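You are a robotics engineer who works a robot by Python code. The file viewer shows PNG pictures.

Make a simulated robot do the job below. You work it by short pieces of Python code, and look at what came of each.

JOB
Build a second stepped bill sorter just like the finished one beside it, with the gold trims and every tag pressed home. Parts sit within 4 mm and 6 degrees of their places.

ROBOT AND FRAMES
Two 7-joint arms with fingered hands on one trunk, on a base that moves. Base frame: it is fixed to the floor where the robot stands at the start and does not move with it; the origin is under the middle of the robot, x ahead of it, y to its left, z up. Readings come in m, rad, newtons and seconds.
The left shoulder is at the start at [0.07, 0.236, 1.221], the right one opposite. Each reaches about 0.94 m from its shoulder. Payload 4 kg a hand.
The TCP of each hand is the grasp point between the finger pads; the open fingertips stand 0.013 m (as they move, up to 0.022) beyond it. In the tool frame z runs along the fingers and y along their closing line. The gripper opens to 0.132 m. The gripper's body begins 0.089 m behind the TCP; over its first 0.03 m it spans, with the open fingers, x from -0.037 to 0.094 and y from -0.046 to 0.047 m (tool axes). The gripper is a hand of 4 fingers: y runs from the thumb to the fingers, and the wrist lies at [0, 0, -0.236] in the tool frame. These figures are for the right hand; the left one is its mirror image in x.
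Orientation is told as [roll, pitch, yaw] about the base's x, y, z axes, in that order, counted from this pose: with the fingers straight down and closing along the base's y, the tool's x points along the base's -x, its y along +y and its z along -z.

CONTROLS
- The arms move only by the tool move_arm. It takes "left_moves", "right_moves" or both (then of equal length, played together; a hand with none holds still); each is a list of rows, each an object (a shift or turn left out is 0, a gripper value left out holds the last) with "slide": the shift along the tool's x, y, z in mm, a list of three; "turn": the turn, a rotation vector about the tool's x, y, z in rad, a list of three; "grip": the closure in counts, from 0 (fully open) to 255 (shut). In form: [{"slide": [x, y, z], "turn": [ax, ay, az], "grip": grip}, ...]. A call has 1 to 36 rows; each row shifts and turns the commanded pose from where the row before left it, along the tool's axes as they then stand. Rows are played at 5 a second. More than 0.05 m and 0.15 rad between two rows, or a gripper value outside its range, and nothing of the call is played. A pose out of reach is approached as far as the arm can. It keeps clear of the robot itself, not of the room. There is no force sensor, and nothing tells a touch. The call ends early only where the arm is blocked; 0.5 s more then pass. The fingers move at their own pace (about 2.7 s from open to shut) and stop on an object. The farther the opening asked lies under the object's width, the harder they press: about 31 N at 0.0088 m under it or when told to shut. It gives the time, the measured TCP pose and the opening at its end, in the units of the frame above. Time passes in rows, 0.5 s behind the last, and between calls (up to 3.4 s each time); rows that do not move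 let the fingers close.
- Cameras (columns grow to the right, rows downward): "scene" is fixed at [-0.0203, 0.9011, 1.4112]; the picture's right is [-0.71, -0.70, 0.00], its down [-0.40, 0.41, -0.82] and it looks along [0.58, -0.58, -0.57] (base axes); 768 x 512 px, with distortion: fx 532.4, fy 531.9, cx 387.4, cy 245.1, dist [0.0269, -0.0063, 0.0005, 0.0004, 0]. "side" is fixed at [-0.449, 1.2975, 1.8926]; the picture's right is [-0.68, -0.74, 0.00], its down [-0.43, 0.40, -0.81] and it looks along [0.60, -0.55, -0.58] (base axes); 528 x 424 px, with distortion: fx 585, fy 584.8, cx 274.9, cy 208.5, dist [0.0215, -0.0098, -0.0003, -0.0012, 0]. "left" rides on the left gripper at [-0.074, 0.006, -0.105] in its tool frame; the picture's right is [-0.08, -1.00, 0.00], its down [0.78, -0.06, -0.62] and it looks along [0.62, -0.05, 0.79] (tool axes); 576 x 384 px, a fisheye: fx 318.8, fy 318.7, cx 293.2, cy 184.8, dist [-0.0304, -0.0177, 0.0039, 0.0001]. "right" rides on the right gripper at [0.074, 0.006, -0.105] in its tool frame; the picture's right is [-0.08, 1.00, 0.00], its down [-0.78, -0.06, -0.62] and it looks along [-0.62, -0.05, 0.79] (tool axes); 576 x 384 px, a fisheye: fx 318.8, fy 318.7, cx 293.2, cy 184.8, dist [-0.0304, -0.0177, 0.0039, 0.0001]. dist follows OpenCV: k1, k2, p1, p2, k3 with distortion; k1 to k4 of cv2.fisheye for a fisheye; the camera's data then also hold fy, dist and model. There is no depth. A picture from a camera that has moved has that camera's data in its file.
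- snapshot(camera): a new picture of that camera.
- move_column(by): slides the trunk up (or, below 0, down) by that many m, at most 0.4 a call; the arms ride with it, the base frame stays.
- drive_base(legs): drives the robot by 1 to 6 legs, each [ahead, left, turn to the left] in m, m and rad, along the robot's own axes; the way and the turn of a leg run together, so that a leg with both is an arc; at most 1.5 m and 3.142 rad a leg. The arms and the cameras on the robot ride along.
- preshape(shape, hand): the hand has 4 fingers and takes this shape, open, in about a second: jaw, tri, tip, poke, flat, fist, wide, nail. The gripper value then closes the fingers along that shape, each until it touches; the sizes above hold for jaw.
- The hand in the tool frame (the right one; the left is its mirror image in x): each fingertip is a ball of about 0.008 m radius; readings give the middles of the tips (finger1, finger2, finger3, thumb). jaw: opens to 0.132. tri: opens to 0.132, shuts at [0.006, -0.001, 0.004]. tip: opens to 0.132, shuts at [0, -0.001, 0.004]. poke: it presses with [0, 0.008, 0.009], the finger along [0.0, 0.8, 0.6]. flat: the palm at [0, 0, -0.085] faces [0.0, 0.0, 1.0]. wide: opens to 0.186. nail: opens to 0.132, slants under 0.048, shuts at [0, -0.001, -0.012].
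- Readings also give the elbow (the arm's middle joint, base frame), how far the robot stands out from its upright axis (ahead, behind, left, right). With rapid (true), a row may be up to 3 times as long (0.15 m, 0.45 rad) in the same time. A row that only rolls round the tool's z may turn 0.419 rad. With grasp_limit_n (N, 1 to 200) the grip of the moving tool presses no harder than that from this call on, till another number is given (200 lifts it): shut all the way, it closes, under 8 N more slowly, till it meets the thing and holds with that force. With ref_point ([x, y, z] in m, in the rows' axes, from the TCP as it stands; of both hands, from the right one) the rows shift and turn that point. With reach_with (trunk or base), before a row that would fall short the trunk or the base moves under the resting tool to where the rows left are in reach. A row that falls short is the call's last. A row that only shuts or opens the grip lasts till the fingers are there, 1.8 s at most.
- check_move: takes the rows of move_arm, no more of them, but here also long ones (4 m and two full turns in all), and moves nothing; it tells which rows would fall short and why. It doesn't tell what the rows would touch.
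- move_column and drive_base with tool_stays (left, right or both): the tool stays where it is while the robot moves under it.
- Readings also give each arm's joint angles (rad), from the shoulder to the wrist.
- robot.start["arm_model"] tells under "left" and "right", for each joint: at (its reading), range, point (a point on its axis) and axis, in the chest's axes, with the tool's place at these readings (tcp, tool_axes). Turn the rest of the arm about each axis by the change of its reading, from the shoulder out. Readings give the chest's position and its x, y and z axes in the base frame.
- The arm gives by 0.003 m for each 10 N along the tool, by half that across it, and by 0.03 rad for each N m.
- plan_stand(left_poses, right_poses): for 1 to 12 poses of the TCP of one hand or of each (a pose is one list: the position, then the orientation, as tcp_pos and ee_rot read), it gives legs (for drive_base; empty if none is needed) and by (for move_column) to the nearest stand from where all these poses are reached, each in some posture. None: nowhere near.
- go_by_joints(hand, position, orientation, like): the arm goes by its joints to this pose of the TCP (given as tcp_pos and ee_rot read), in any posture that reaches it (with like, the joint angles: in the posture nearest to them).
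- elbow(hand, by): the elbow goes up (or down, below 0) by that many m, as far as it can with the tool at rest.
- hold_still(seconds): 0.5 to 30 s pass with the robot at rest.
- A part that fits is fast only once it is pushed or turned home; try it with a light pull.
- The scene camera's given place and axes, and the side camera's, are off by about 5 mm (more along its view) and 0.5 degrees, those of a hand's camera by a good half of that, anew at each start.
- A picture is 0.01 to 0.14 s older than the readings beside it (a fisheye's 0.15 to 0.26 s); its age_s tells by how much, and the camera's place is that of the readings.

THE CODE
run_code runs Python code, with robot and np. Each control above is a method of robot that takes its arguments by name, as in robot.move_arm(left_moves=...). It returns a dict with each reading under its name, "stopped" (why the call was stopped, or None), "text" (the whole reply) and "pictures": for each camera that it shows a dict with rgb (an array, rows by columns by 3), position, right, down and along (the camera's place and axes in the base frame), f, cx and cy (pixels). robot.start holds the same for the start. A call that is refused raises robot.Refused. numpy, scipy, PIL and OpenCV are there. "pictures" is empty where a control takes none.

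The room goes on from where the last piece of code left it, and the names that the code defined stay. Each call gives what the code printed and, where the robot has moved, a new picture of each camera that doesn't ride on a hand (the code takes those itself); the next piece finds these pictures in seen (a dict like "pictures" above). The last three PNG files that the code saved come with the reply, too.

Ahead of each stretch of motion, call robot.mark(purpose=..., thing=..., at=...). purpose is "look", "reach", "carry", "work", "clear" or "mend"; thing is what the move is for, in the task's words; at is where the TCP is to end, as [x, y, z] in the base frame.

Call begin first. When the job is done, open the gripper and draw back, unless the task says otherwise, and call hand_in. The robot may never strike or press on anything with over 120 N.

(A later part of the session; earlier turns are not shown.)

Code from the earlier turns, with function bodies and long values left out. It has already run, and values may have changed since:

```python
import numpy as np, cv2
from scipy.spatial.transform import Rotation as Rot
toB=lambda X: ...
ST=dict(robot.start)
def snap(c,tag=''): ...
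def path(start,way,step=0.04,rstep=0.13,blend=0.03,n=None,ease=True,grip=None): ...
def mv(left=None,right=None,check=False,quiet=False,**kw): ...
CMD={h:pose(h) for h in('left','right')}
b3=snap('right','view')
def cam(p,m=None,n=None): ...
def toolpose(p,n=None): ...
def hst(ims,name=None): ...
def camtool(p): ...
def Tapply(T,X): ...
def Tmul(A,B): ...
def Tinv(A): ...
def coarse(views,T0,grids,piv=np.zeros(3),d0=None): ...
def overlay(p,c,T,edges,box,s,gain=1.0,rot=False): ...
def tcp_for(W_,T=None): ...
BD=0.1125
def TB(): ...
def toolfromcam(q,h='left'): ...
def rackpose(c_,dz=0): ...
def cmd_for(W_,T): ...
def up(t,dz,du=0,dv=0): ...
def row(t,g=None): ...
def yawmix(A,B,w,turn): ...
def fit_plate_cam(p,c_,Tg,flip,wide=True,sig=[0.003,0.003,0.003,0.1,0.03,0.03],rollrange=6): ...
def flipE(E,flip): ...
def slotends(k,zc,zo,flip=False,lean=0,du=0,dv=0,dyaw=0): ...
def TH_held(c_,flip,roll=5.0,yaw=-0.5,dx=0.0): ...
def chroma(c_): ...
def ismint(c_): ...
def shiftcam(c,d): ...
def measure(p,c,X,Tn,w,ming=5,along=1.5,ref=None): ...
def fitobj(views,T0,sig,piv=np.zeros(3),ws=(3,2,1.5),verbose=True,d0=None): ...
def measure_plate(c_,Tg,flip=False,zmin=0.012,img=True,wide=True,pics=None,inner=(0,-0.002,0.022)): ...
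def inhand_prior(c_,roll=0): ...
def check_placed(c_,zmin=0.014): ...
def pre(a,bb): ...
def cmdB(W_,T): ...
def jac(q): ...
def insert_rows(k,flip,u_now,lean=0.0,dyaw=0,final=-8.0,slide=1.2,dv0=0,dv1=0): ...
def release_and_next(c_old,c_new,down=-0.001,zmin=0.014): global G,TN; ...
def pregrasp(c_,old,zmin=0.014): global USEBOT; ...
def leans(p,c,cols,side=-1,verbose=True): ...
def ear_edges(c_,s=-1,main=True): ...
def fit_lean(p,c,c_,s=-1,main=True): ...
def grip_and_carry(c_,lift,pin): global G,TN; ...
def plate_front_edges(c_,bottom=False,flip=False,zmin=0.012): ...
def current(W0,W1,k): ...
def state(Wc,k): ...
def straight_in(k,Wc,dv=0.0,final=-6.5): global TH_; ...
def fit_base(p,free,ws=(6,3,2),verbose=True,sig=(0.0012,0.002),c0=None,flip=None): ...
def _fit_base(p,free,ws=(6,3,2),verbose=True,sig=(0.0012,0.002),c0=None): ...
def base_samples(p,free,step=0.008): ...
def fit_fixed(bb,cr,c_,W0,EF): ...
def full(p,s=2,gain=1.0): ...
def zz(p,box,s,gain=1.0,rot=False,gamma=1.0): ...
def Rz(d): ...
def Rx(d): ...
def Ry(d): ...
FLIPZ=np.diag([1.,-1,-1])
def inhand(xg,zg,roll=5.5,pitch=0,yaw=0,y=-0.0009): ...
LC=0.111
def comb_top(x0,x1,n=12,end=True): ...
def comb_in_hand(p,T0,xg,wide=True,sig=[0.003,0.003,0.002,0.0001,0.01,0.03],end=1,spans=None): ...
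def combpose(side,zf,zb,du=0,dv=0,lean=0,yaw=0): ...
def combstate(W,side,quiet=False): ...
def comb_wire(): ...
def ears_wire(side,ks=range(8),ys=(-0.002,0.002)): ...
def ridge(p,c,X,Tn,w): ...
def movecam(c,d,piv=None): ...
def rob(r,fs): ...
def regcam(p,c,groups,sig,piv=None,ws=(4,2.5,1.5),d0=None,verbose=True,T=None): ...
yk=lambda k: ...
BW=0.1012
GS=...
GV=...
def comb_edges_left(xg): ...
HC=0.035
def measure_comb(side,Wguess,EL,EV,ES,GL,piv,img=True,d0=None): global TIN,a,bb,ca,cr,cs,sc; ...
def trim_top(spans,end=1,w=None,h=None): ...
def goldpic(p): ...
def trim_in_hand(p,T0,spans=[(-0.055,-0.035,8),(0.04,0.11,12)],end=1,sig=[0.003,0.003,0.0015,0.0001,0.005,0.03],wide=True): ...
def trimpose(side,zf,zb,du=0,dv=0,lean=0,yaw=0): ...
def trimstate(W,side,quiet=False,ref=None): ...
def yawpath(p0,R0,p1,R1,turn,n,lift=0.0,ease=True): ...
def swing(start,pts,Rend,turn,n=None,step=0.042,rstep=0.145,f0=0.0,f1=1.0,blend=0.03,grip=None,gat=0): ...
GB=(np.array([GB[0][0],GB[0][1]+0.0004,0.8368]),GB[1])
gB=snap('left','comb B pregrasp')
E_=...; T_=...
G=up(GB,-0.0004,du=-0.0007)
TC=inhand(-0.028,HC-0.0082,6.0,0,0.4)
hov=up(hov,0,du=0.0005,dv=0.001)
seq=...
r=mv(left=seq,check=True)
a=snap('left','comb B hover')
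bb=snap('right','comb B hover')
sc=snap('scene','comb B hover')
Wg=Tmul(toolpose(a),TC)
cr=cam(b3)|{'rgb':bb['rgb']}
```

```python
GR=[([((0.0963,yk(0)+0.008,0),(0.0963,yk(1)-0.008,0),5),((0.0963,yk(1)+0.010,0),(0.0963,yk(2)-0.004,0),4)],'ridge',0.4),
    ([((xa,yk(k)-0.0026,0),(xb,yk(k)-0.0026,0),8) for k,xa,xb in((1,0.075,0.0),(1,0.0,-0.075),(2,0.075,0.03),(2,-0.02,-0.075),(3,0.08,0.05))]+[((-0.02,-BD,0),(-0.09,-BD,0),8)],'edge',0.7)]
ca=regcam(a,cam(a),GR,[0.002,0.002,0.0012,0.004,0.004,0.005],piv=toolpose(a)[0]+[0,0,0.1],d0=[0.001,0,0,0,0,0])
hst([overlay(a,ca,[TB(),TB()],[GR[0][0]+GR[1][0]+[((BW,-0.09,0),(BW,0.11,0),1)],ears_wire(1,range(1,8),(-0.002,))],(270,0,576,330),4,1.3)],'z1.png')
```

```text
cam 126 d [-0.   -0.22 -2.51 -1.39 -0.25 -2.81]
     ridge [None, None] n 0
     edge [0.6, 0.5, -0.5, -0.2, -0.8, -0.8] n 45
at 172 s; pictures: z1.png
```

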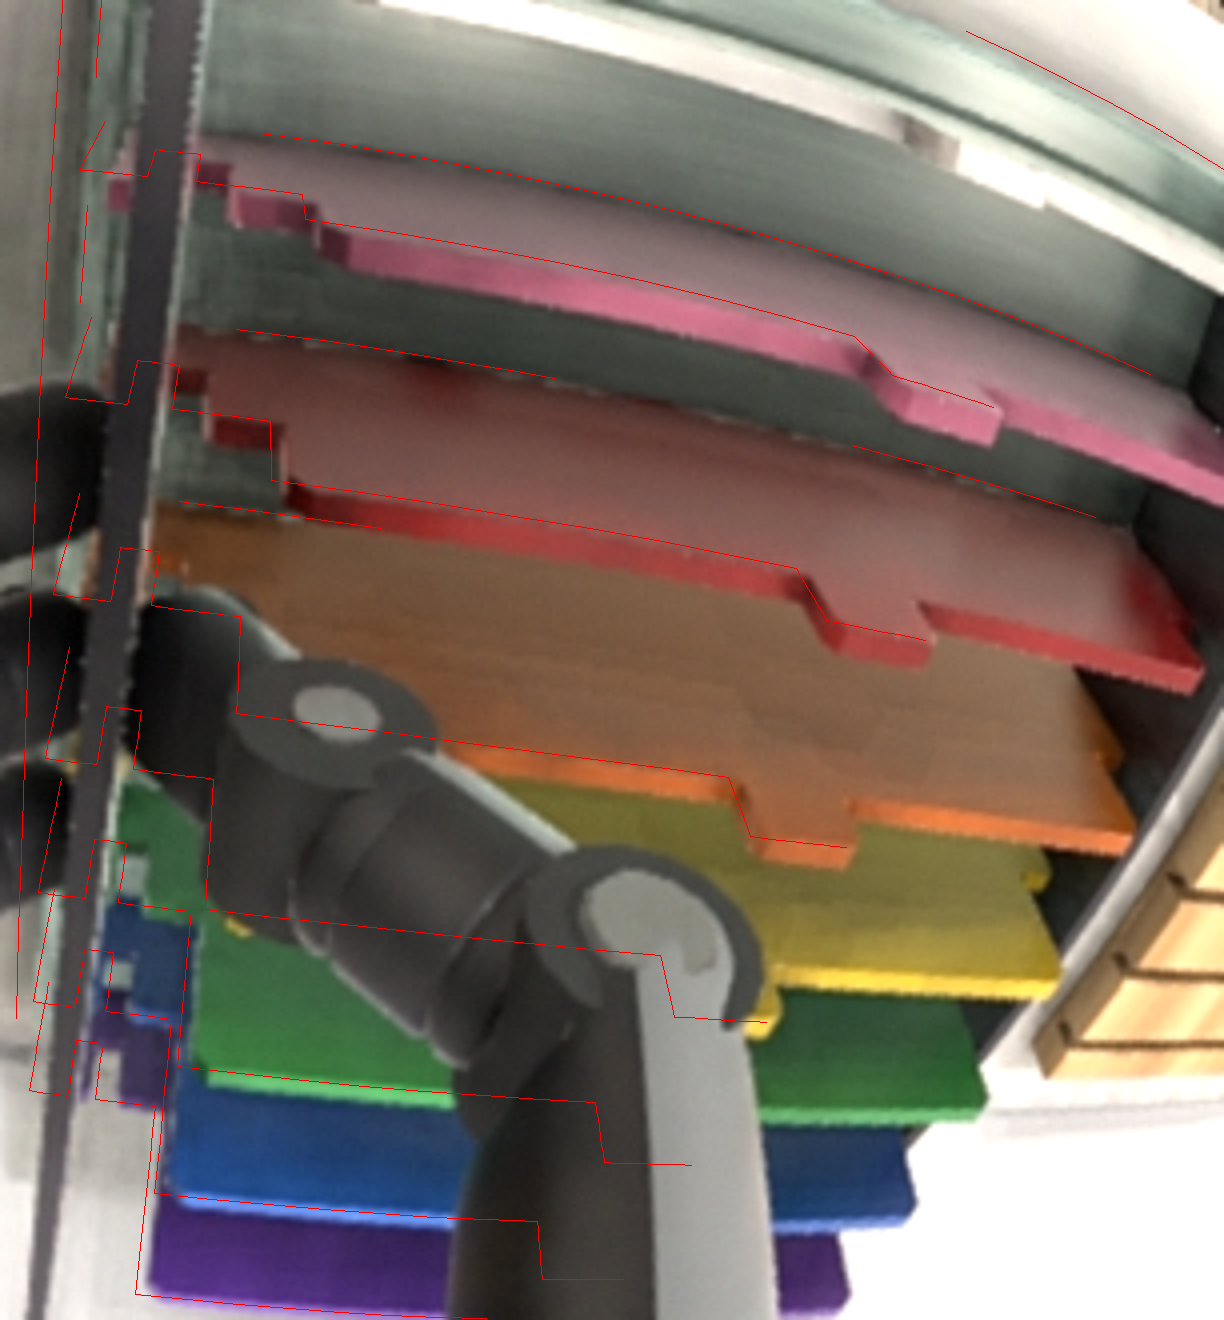

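```python
GR=[([((0.0963,yk(0)+0.008,0),(0.0963,yk(1)-0.008,0),5),((0.0963,yk(1)+0.014,0),(0.0963,yk(2)-0.004,0),4)],'ridge',0.4),
    ([((xa,yk(k)-0.0026,0),(xb,yk(k)-0.0026,0),8) for k,xa,xb in((1,0.075,0.0),(1,0.0,-0.075),(2,0.075,0.03),(2,-0.02,-0.075),(3,0.08,0.05))],'edge',0.7),
    ([((0.082,yk(k)-0.002,0.016),(0.082,yk(k)-0.002,0.024),3) for k in(1,2,5,6,7)],'edge',0.7)]
ca=regcam(a,cam(a),GR,[0.004,0.002,0.0012,0.004,0.004,0.005],piv=toolpose(a)[0]+[0,0,0.1],d0=[0.0033,-0.001,0,0,0,0],ws=(2.5,2,1.5))
hst([overlay(a,ca,[TB(),TB()],[GR[0][0]+GR[1][0]+[((BW,-0.09,0),(BW,0.11,0),1)],ears_wire(1,range(1,8),(-0.002,))],(270,0,400,150),7,1.5),overlay(a,ca,[TB()],[ears_wire(1,range(5,8),(-0.002,))],(270,185,340,335),7,1.5)],'z1.png')
```

```text
cam 126 d [ 3.46 -0.28 -2.6  -1.28 -1.67 -4.23]
     ridge [0.1, -0.1] n 8
     edge [0.3, 0.4, -0.2, -0.6, -0.8] n 39
     edge [-0.1, -0.2, 0.2, 0.1, 0.2] n 15
at 172 s; pictures: z1.png
```

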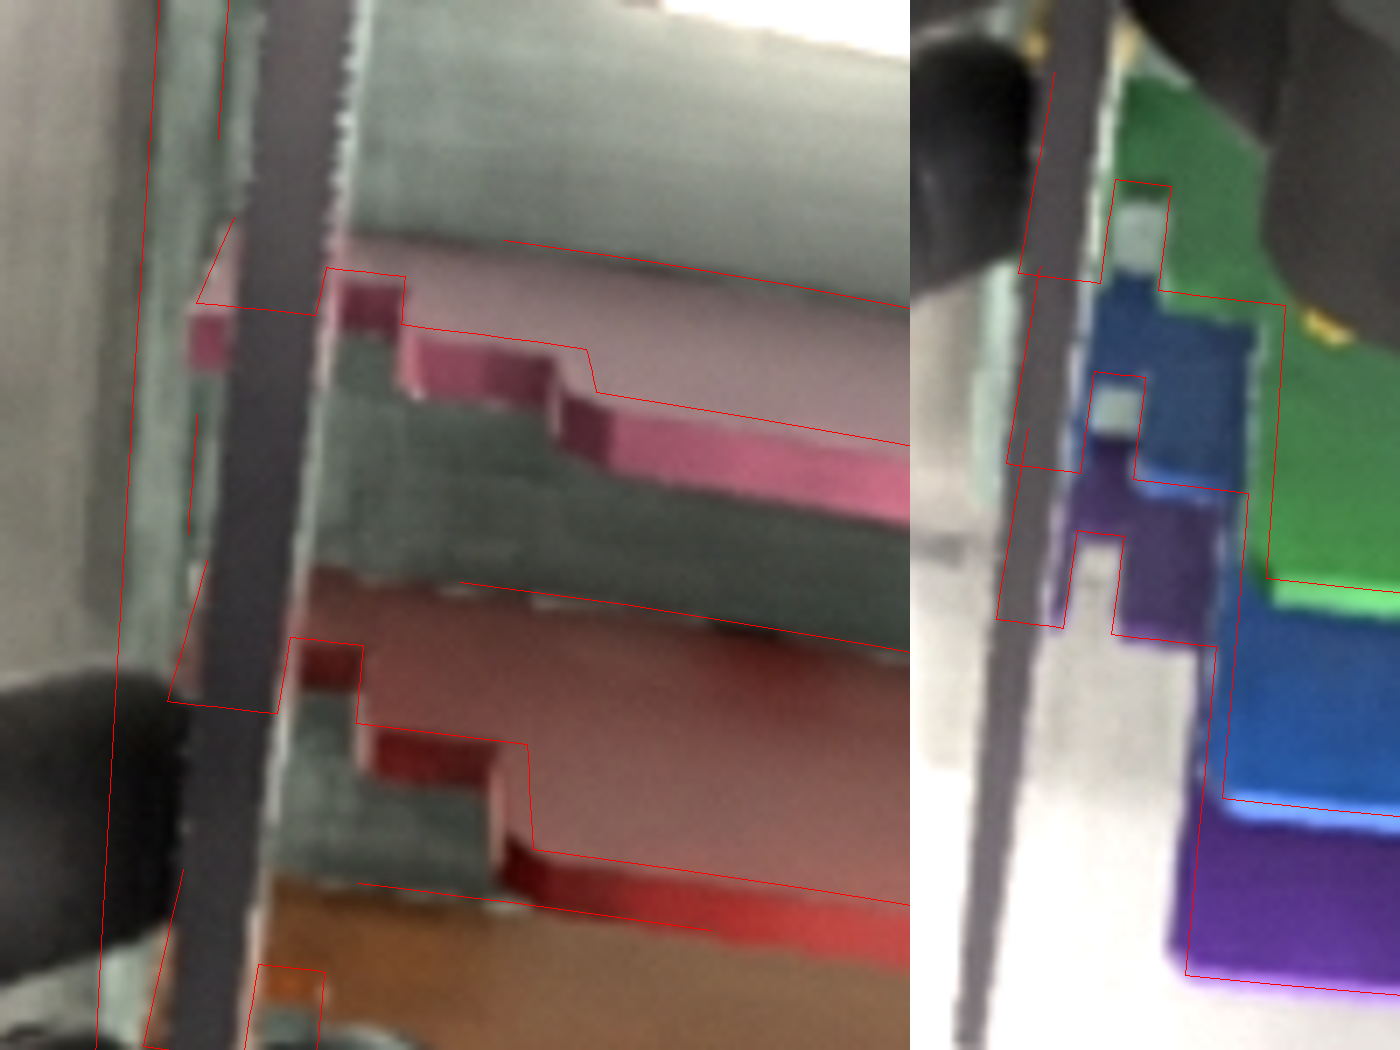

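```python
cr=regcam(bb,cam(b3)|{'rgb':bb['rgb']},GV,[0.0004]*3+[0.0007]*3,ws=(2.5,1.5,1.5))
cs=regcam(sc,cam(sc),GS,[0.003,0.003,0.003,0.0005,0.0005,0.002],ws=(2.5,1.5,1.5))
ELb=comb_top(-0.086,-0.063,8)+comb_top(0.04,0.108,10)+[((LC,-0.001,HC),(LC,0.001,HC),3),((-0.092,0.002,0),(-0.075,0.002,0),8),((-0.066,0.002,0),(-0.047,0.002,0),8)]
EVb=[((0.0,-0.002,HC),(0.105,-0.002,HC),12),((-LC,-0.002,0.003),(-LC,-0.002,0.016),5),((-LC,-0.0012,0),(-LC,0.0012,0),3),((-LC,0.002,0.003),(-LC,0.002,0.028),6)]
ESb=[((-LC,0,0.004),(-LC,0,HC-0.008),6),((LC,0,0.012),(LC,0,HC-0.003),6),((0.06,-0.002,HC),(LC-0.003,-0.002,HC),6),((-0.108,0.002,0),(-0.103,0.002,0),2),((-0.092,0.002,0),(-0.076,0.002,0),3)]
pivb=np.array([-0.028,0,HC-0.006])
Wi=Tmul(toolfromcam(ca),TC); combstate(Wi,1)
V=[(a,ca,ELb,0.4),(bb,cr,EVb,0.4),(sc,cs,ESb,0.35)]
d=coarse(V,Wi,{0:np.arange(-3,3.1,1)/1000,1:np.arange(-1.5,1.6,0.5)/1000,2:np.arange(-1,6.1,1)/1000,5:np.radians(np.arange(-0.6,0.61,0.3))},pivb); print(d)
Wc=fitobj(V,Wi,[0.003,0.003,0.004,0.03,0.02,0.02],pivb,ws=(1.5,1.5,1.5),d0=d); combstate(Wc,1)
TIN=Tmul(Tinv(toolfromcam(ca)),Wc); DCA=ca['d']; print('pinch',np.round(Tapply(TIN,pivb)*1000,1),np.round(np.degrees(Rot.from_matrix(FLIPZ@TIN[1]).as_rotvec()),2))
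hst([overlay(a,ca,Wc,ELb,(265,0,345,340),3,1.5),overlay(bb,cr,Wc,EVb+comb_wire()[31:],(180,150,260,310),6,1.6,rot=True)],'z1.png')
hst([overlay(sc,cs,Wc,ESb+comb_wire()[31:],(225,145,345,185),11,1.8)],'z2.png')
```

```text
cam 127 d [ 0.07 -0.13  0.22  0.06  0.23 -0.29]
     edge [-0.0, -0.1, -0.0, 0.6, -0.9, -0.0] n 49
 cam 128 d [ 0.24 -0.63  1.32 -0.04 -0.04 -0.08]
     edge [-0.0, -0.0, -0.6, -0.1, 0.3, 0.0] n 64
 comb: {'uf': 3.91, 'vf': -0.82, 'zf': 29.71, 'ub': 4.54, 'vb': -0.96, 'zb': 37.12, 'lean': -0.03, 'yaw': -0.18}
[-0.001   0.0005  0.003   0.      0.     -0.0105]
 pic 126 res [0.5, -0.4, 0.5, -0.4, 0.2, -0.2, 0.1] rms 0.4
 pic 127 res [0.0, 0.4, None, 0.1] rms 0.23
 pic 128 res [-0.5, 0.1, -0.6, -0.6, 0.0] rms 0.45
 comb: {'uf': 2.7, 'vf': -1.26, 'zf': 33.2, 'ub': 5.95, 'vb': -1.37, 'zb': 38.93, 'lean': 0.22, 'yaw': -0.95}
pinch [-0.1 -0.6 -0.6] [ 6.24  0.53 -0.34]
at 172 s; pictures: z1.png, z2.png
```

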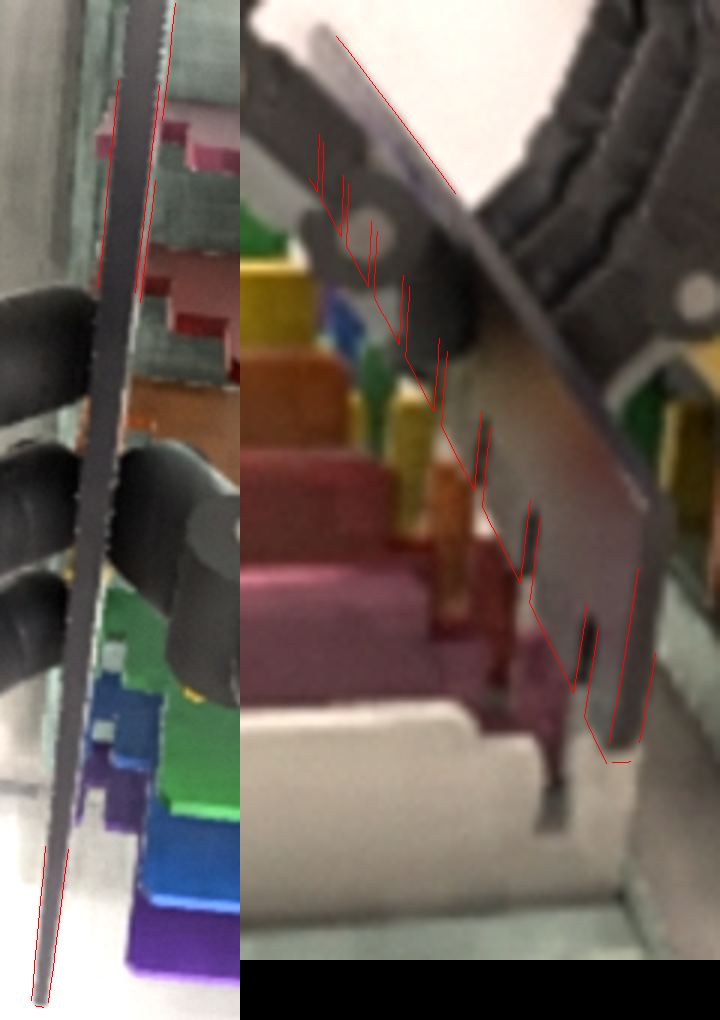

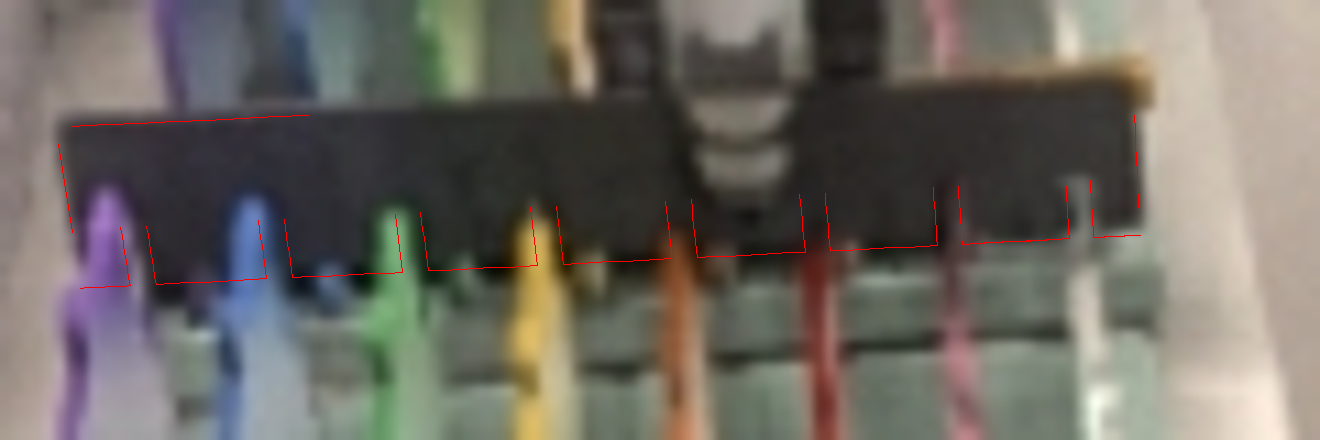

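```python
Wm=(Wc[0]+[0,-0.0002,0.001],Wc[1]); TH_=Tmul(Tinv(CMD['left']),Wm)
t1=tcp_for(combpose(1,33.5,40.5,du=0,dv=0.0,lean=0.1)); t2=tcp_for(combpose(1,29.5,37,du=0,dv=0.0,lean=0.1))
mv(left=[row(t1),row(t2)])
```

```text
left T [0.6147 0.7559 0.8759] rpyT [  6.02   2.64 -89.85] gap 0.0001 q [1.611, 0.257, -1.918, 1.396, -1.14, 0.044, 1.599] elb [0.31 0.7  1.28]
   err mm [-0.2 -1.3 -1.5] deg [-0.23  0.12  0.21] rows 2 t 172.3
at 172 s; pictures: scene, side
```

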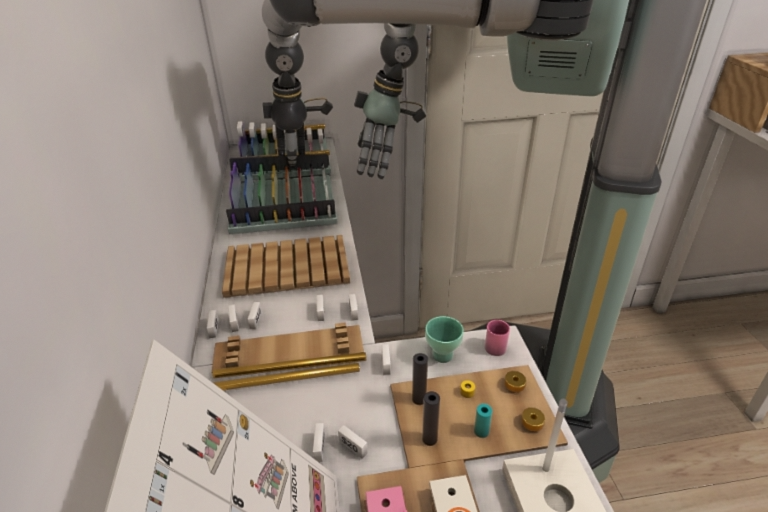

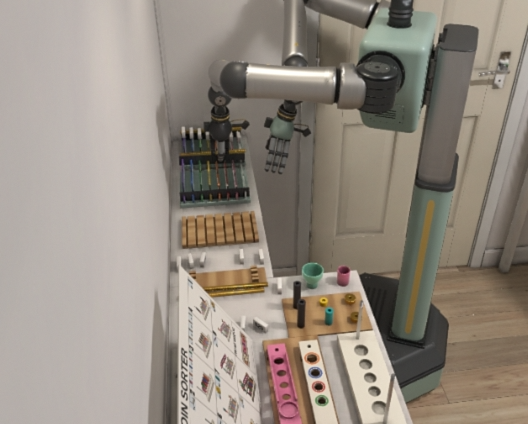

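```python
GR2=[GR[0],GR[1],([((0.082,yk(k)-0.002,0.016),(0.082,yk(k)-0.002,0.024),3) for k in(1,2)],'edge',0.9)]
Wc=measure_comb(1,None,ELb,EVb,ESb,GR2,pivb)
hst([overlay(a,ca,[TB(),TB()],[GR[0][0],ears_wire(1,range(1,8),(-0.002,))],(270,0,360,150),7,1.5),overlay(a,ca,[TB()],[ears_wire(1,range(5,8),(-0.002,))],(270,195,340,345),7,1.5)],'z3.png')
```

```text
cam 129 d [ 3.27 -0.51 -1.39 -1.54 -3.75 -1.33]
     ridge [0.1, 0.1] n 7
     edge [0.2, 0.4, 0.1, -0.2, -0.9] n 39
     edge [-1.4, -0.4] n 6
 viewer [ 0.06 -0.27  0.32  0.05  0.21 -0.24] scene [ 0.53 -0.69  1.16 -0.05 -0.04 -0.09]
 from the hand camera, grip unchanged: comb: {'uf': -0.78, 'vf': 0.07, 'zf': 30.19, 'ub': -1.89, 'vb': -0.06, 'zb': 37.15, 'lean': 0.16, 'yaw': 0.32}
 pic 129 res [0.5, -0.5, 0.8, -0.2, 0.6, -0.1, 0.1] rms 0.52
 pic 130 res [-0.2, 0.3, -0.2, 0.2] rms 0.27
 pic 131 res [-1.1, -0.1, -0.3, 0.3, 0.5] rms 0.62
 comb: {'uf': -0.04, 'vf': 0.22, 'zf': 31.45, 'ub': -3.31, 'vb': 0.09, 'zb': 37.56, 'lean': -0.12, 'yaw': 0.95}
 pinch [ 0.2 -0.6 -1.5] [5.97 0.74 0.31]
at 172 s; pictures: z1.png, z2.png, z3.png
```

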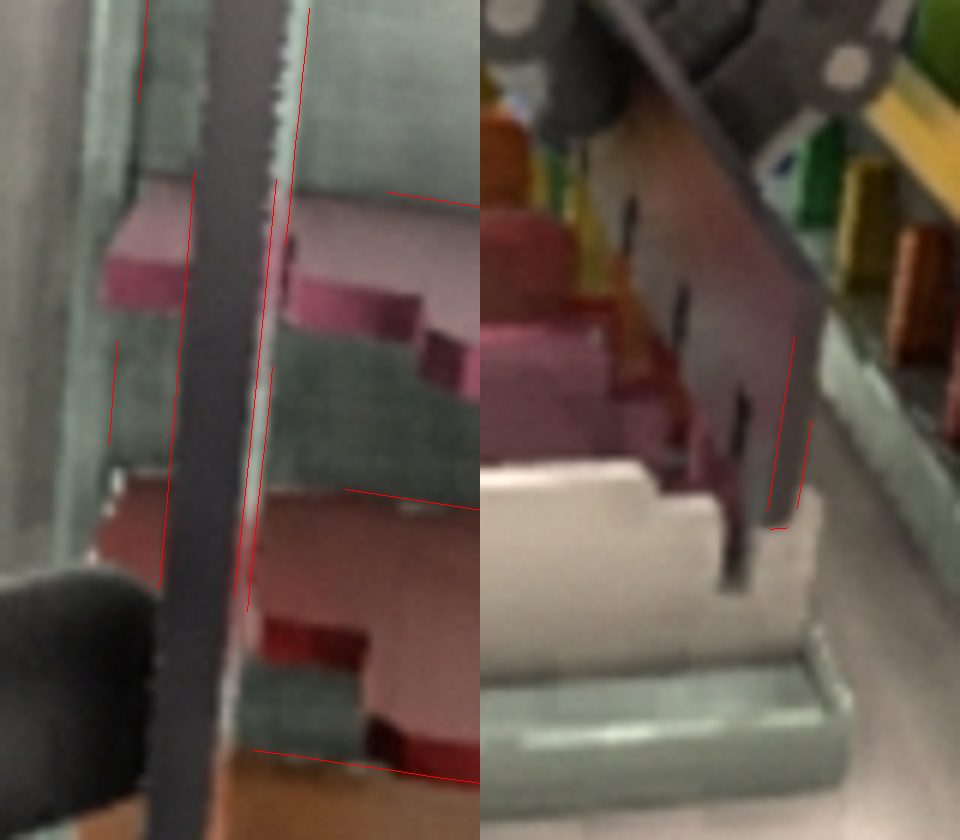

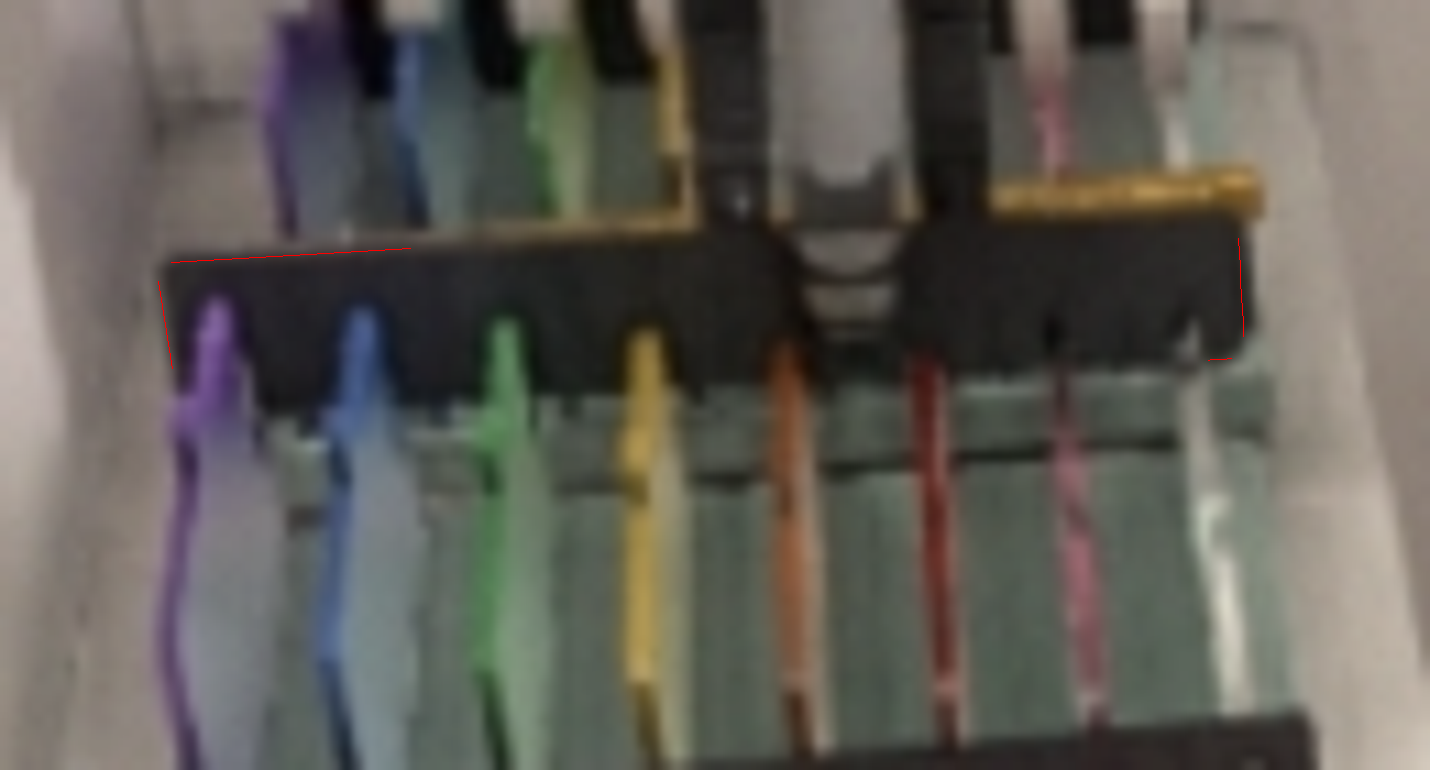

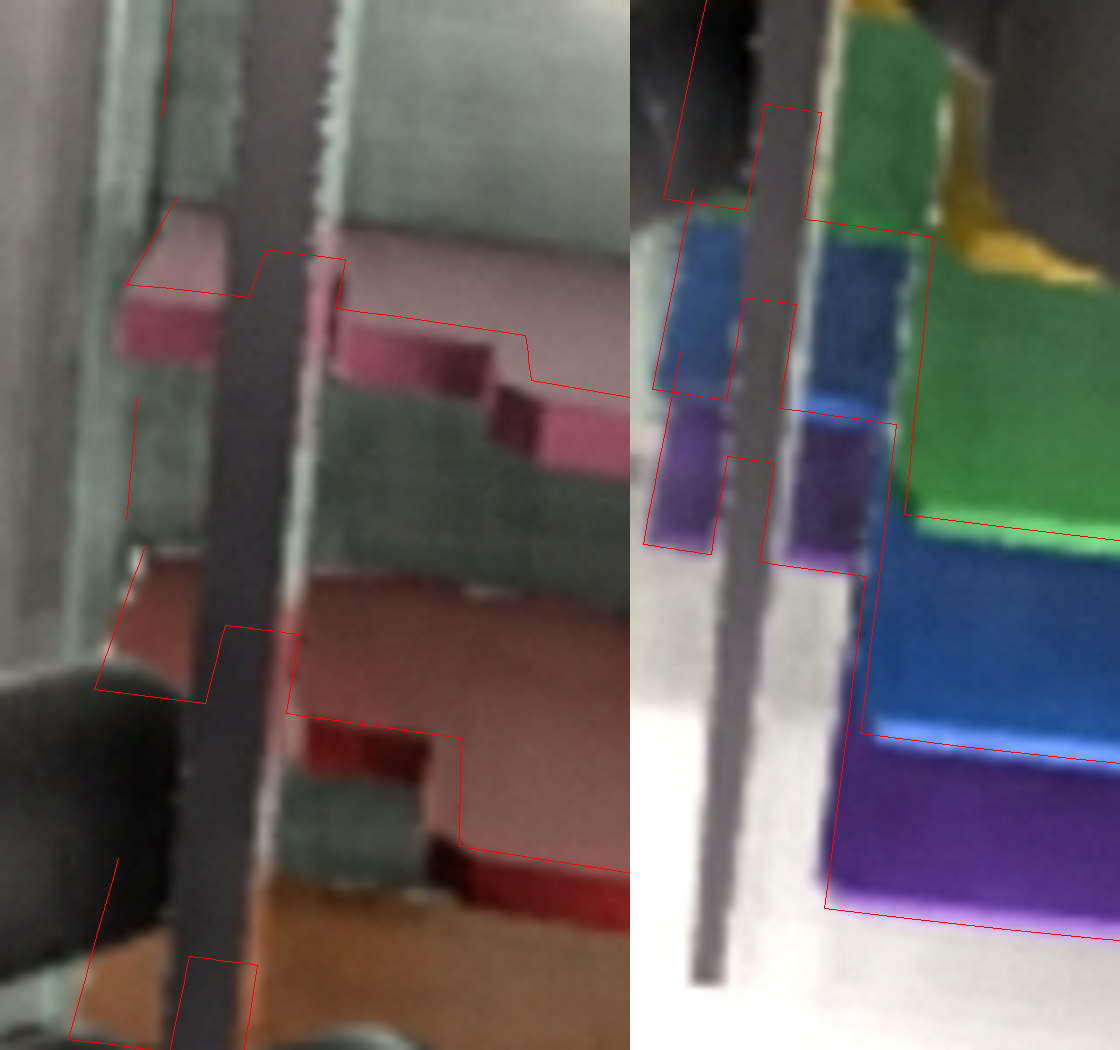

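```python
TH_=Tmul(Tinv(CMD['left']),Wc)
mv(left=[row(tcp_for(combpose(1,30.5,37.3,du=-0.3,dv=0.1,lean=0.0,yaw=0.25))),row(tcp_for(combpose(1,29.3,36.8,du=-0.25,dv=0.1,lean=0.0,yaw=0.15)))])
```

```text
left T [0.6143 0.7561 0.875 ] rpyT [  6.02   3.09 -90.42] gap 0.0001 q [1.611, 0.257, -1.92, 1.401, -1.134, 0.033, 1.595] elb [0.31 0.7  1.27]
   err mm [-1.7 -0.9 -0.7] deg [-0.18 -0.02  0.44] rows 2 t 172.9
at 173 s; pictures: scene, side
```

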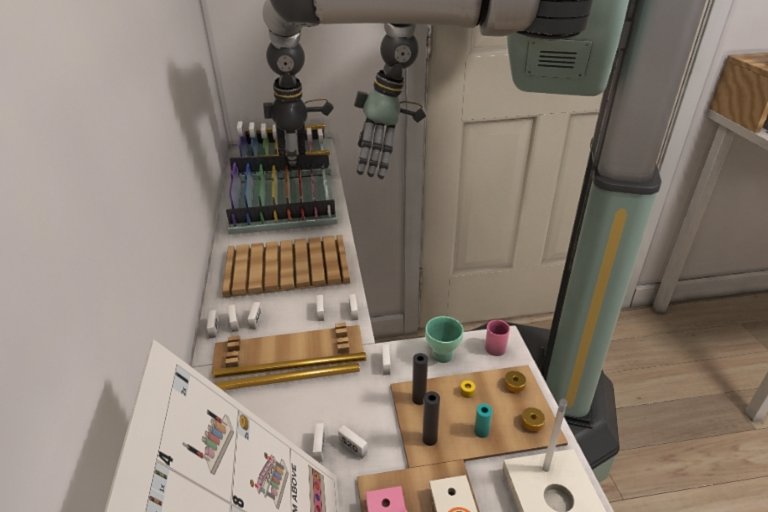

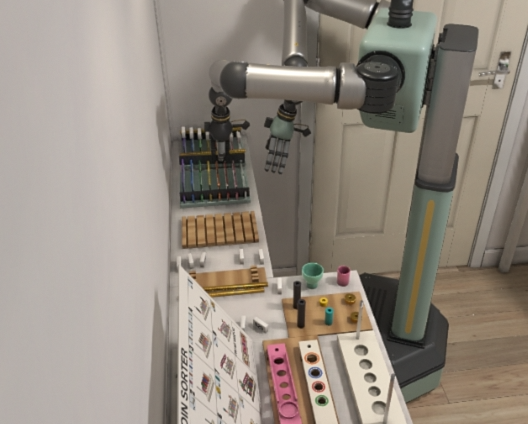

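```python
GR3=GR2+[([((0.0947,yk(k)-0.002,0.012),(0.0947,yk(k)-0.002,0.025),3) for k in(7,)]+[((0.0725,yk(7)-0.002,0.035),(0.0725,yk(7)-0.002,0.06),5)],'edge',0.7)]
ESb=[((LC,0,0.012),(LC,0,HC-0.003),6),((0.06,-0.002,HC),(LC-0.003,-0.002,HC),6),((-0.10,-0.002,HC),(-0.06,-0.002,HC),6),((-0.108,0.002,0),(-0.103,0.002,0),2),((-0.092,0.002,0),(-0.076,0.002,0),3)]
Wc=measure_comb(1,None,ELb,EVb,ESb,GR3,pivb)
hst([overlay(a,ca,[TB(),TB()],[GR[0][0],ears_wire(1,range(1,8),(-0.002,))],(270,0,360,150),7,1.5),overlay(a,ca,[TB()],[ears_wire(1,range(5,8),(-0.002,))],(270,195,340,345),7,1.5)],'z2.png')
```

```text
cam 132 d [ 3.47 -0.11 -2.11 -0.91 -0.78 -4.13]
     ridge [0.0, -0.1] n 6
     edge [0.3, 0.4, -0.2, 0.1, -0.7] n 37
     edge [0.2, 0.1] n 6
     edge [-0.5, 0.2] n 8
 viewer [ 0.22 -0.35  0.41  0.06  0.15 -0.38] scene [ 0.46 -0.72  1.18 -0.05 -0.04 -0.04]
 from the hand camera, grip unchanged: comb: {'uf': -0.31, 'vf': 0.64, 'zf': 27.71, 'ub': 0.69, 'vb': 0.45, 'zb': 36.35, 'lean': 0.15, 'yaw': -0.29}
 pic 132 res [-0.3, 1.4, 0.4, -0.6, 0.1, 0.7, 0.2] rms 0.74
 pic 133 res [0.1, -0.1, -0.1, -0.3] rms 0.23
 pic 134 res [0.3, -0.4, 0.2, -0.1, -0.1] rms 0.31
 comb: {'uf': -0.35, 'vf': -0.6, 'zf': 29.97, 'ub': -1.37, 'vb': -0.72, 'zb': 36.83, 'lean': 1.0, 'yaw': 0.3}
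 pinch [-0.9 -0.9 -2.3] [7.1  1.02 0.27]
at 173 s; pictures: z1.png, z2.png
```

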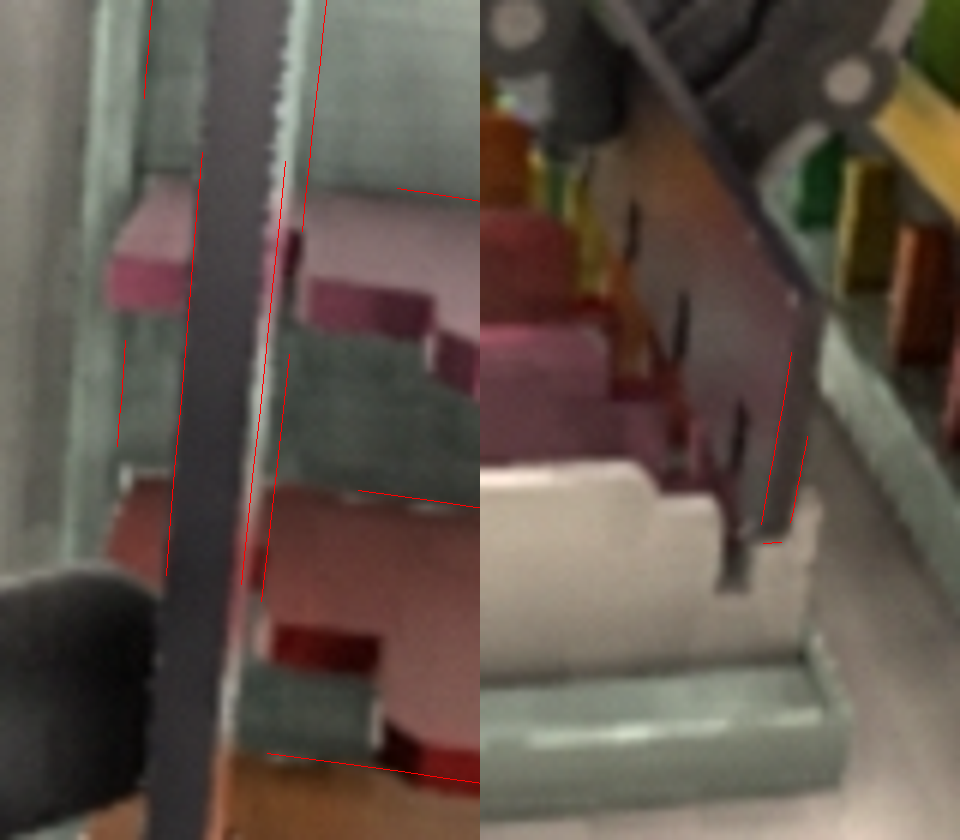

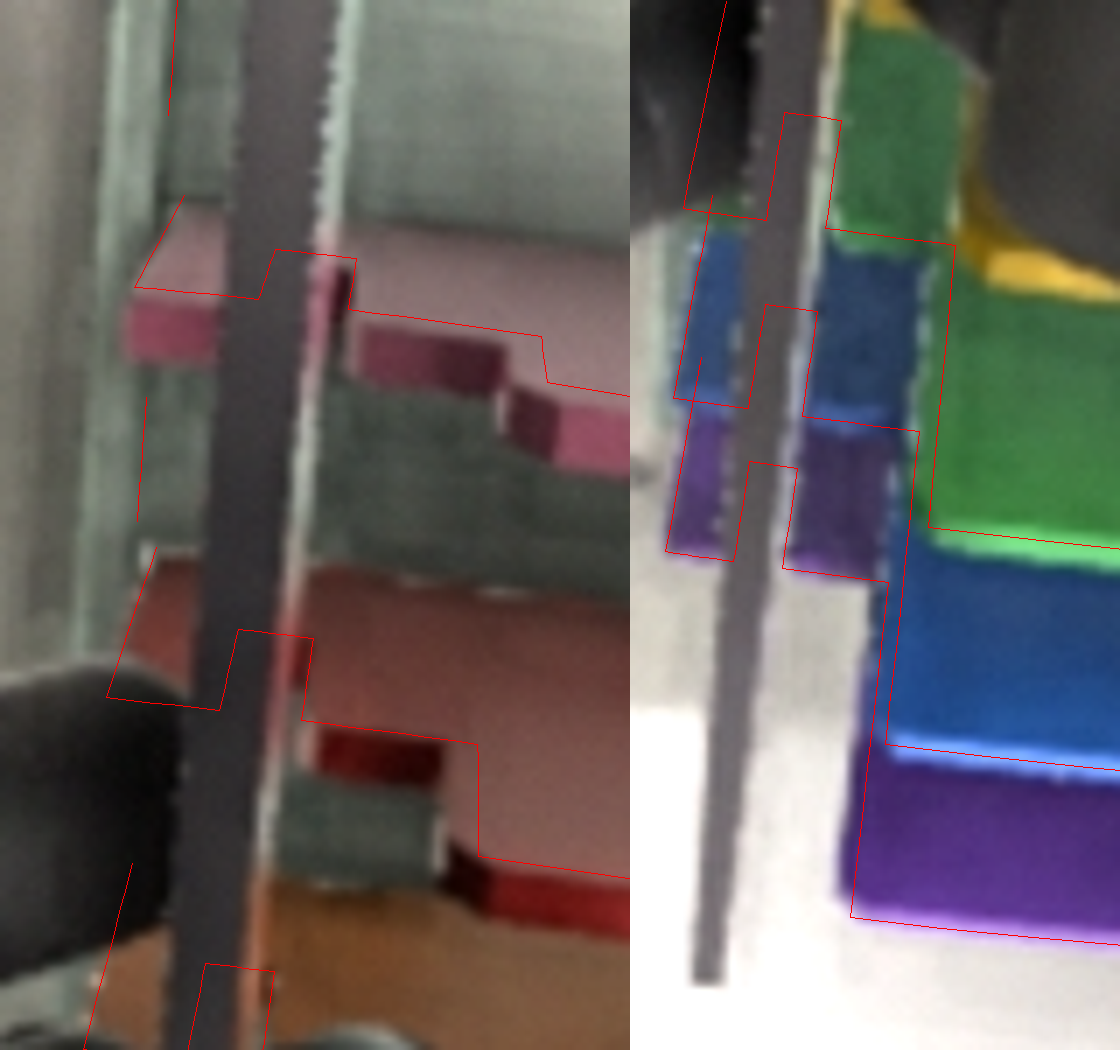

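```python
Wm=combpose(1,29.6,36.8,du=0.0,dv=-0.1,lean=0.1,yaw=0.2); TH_=Tmul(Tinv(CMD['left']),Wm); t=CMD['left']
seq=[row(up(t,-0.001*z)) for z in(4,9,13.5,16.5,19,21.5)]
seq+=[row(tcp_for(combpose(1,zf,zb,du=0,dv=dv,lean=0.1,yaw=0.1))) for zf,zb,dv in[(7.8,12.8,0.0),(7.3,10.0,0.0),(6.5,7.0,-0.2)]]
mv(left=seq)
```

```text
left T [0.6154 0.7578 0.8496] rpyT [  6.36   1.2  -90.82] gap 0.0001 q [1.574, 0.237, -1.957, 1.339, -1.086, 0.066, 1.553] elb [0.32 0.7  1.26]
   err mm [-0.5  0.  -0.6] deg [-0.12 -0.35  0.13] rows 9 t 175.0
at 175 s; pictures: scene, side
```

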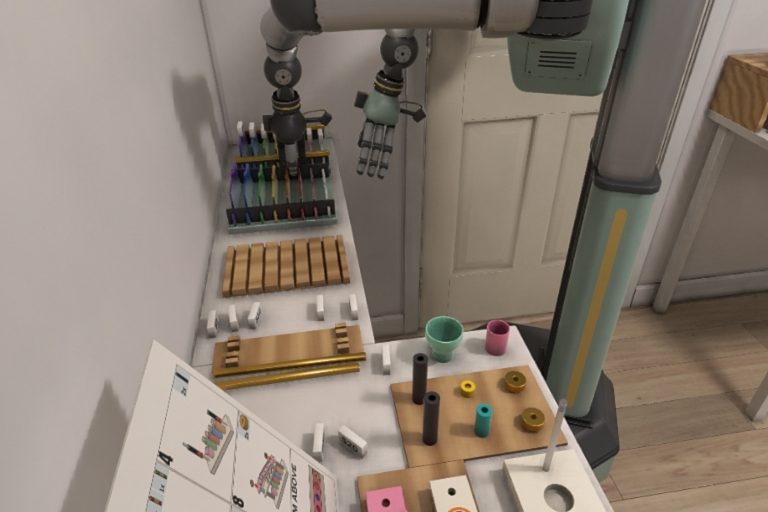

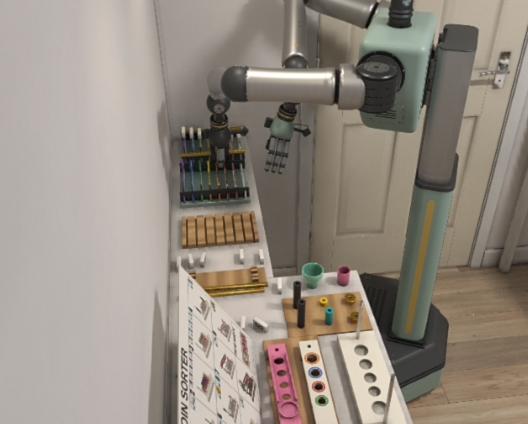

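```python
EVb2=[((0.02,-0.002,HC),(0.105,-0.002,HC),10),((-LC,-0.0012,0),(-LC,0.0012,0),3),((-LC,0.002,0.003),(-LC,0.002,0.02),6)]
ESb2=[((0.075,-0.002,HC),(0.092,-0.002,HC),3),((-0.092,0.002,0),(-0.076,0.002,0),3),((-0.064,0.002,0),(-0.048,0.002,0),3),((0.02,0.002,0),(0.034,0.002,0),3),((-LC,0,0.002),(-LC,0,0.02),5)]
Wc=measure_comb(1,None,ELb[:5],EVb2,ESb2,GR2,pivb)
hst([overlay(bb,cr,combpose(1,0,0),comb_wire()[:3]+comb_wire()[28:31],(180,115,440,320),5,1.4,rot=True)],'z3.png')
```

```text
cam 135 d [ 4.01 -0.99 -0.26 -1.46 -3.67 -3.09]
     ridge [0.2, 0.2] n 6
     edge [0.2, 0.6, -0.6, 0.4, -0.0] n 31
     edge [-1.3, -1.1] n 6
 viewer [ 0.36 -0.31  0.34  0.03 -0.   -0.41] scene [ 0.38 -0.78  1.28 -0.06 -0.04 -0.  ]
 from the hand camera, grip unchanged: comb: {'uf': -0.91, 'vf': 0.02, 'zf': 6.05, 'ub': 1.69, 'vb': -0.01, 'zb': 8.41, 'lean': -0.33, 'yaw': -0.76}
 pic 135 res [None, 0.1, 0.5, -0.1, -0.1] rms 0.58
 pic 136 res [-0.1, -0.1, -0.6] rms 0.4
 pic 137 res [0.5, 0.1, 0.2, 0.0, -0.1] rms 0.26
 comb: {'uf': -0.89, 'vf': -0.8, 'zf': 5.72, 'ub': 0.24, 'vb': -0.83, 'zb': 8.89, 'lean': -0.92, 'yaw': -0.33}
 pinch [-1.  -1.2 -0.6] [5.66 0.27 0.08]
at 175 s; pictures: z1.png, z2.png, z3.png
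```

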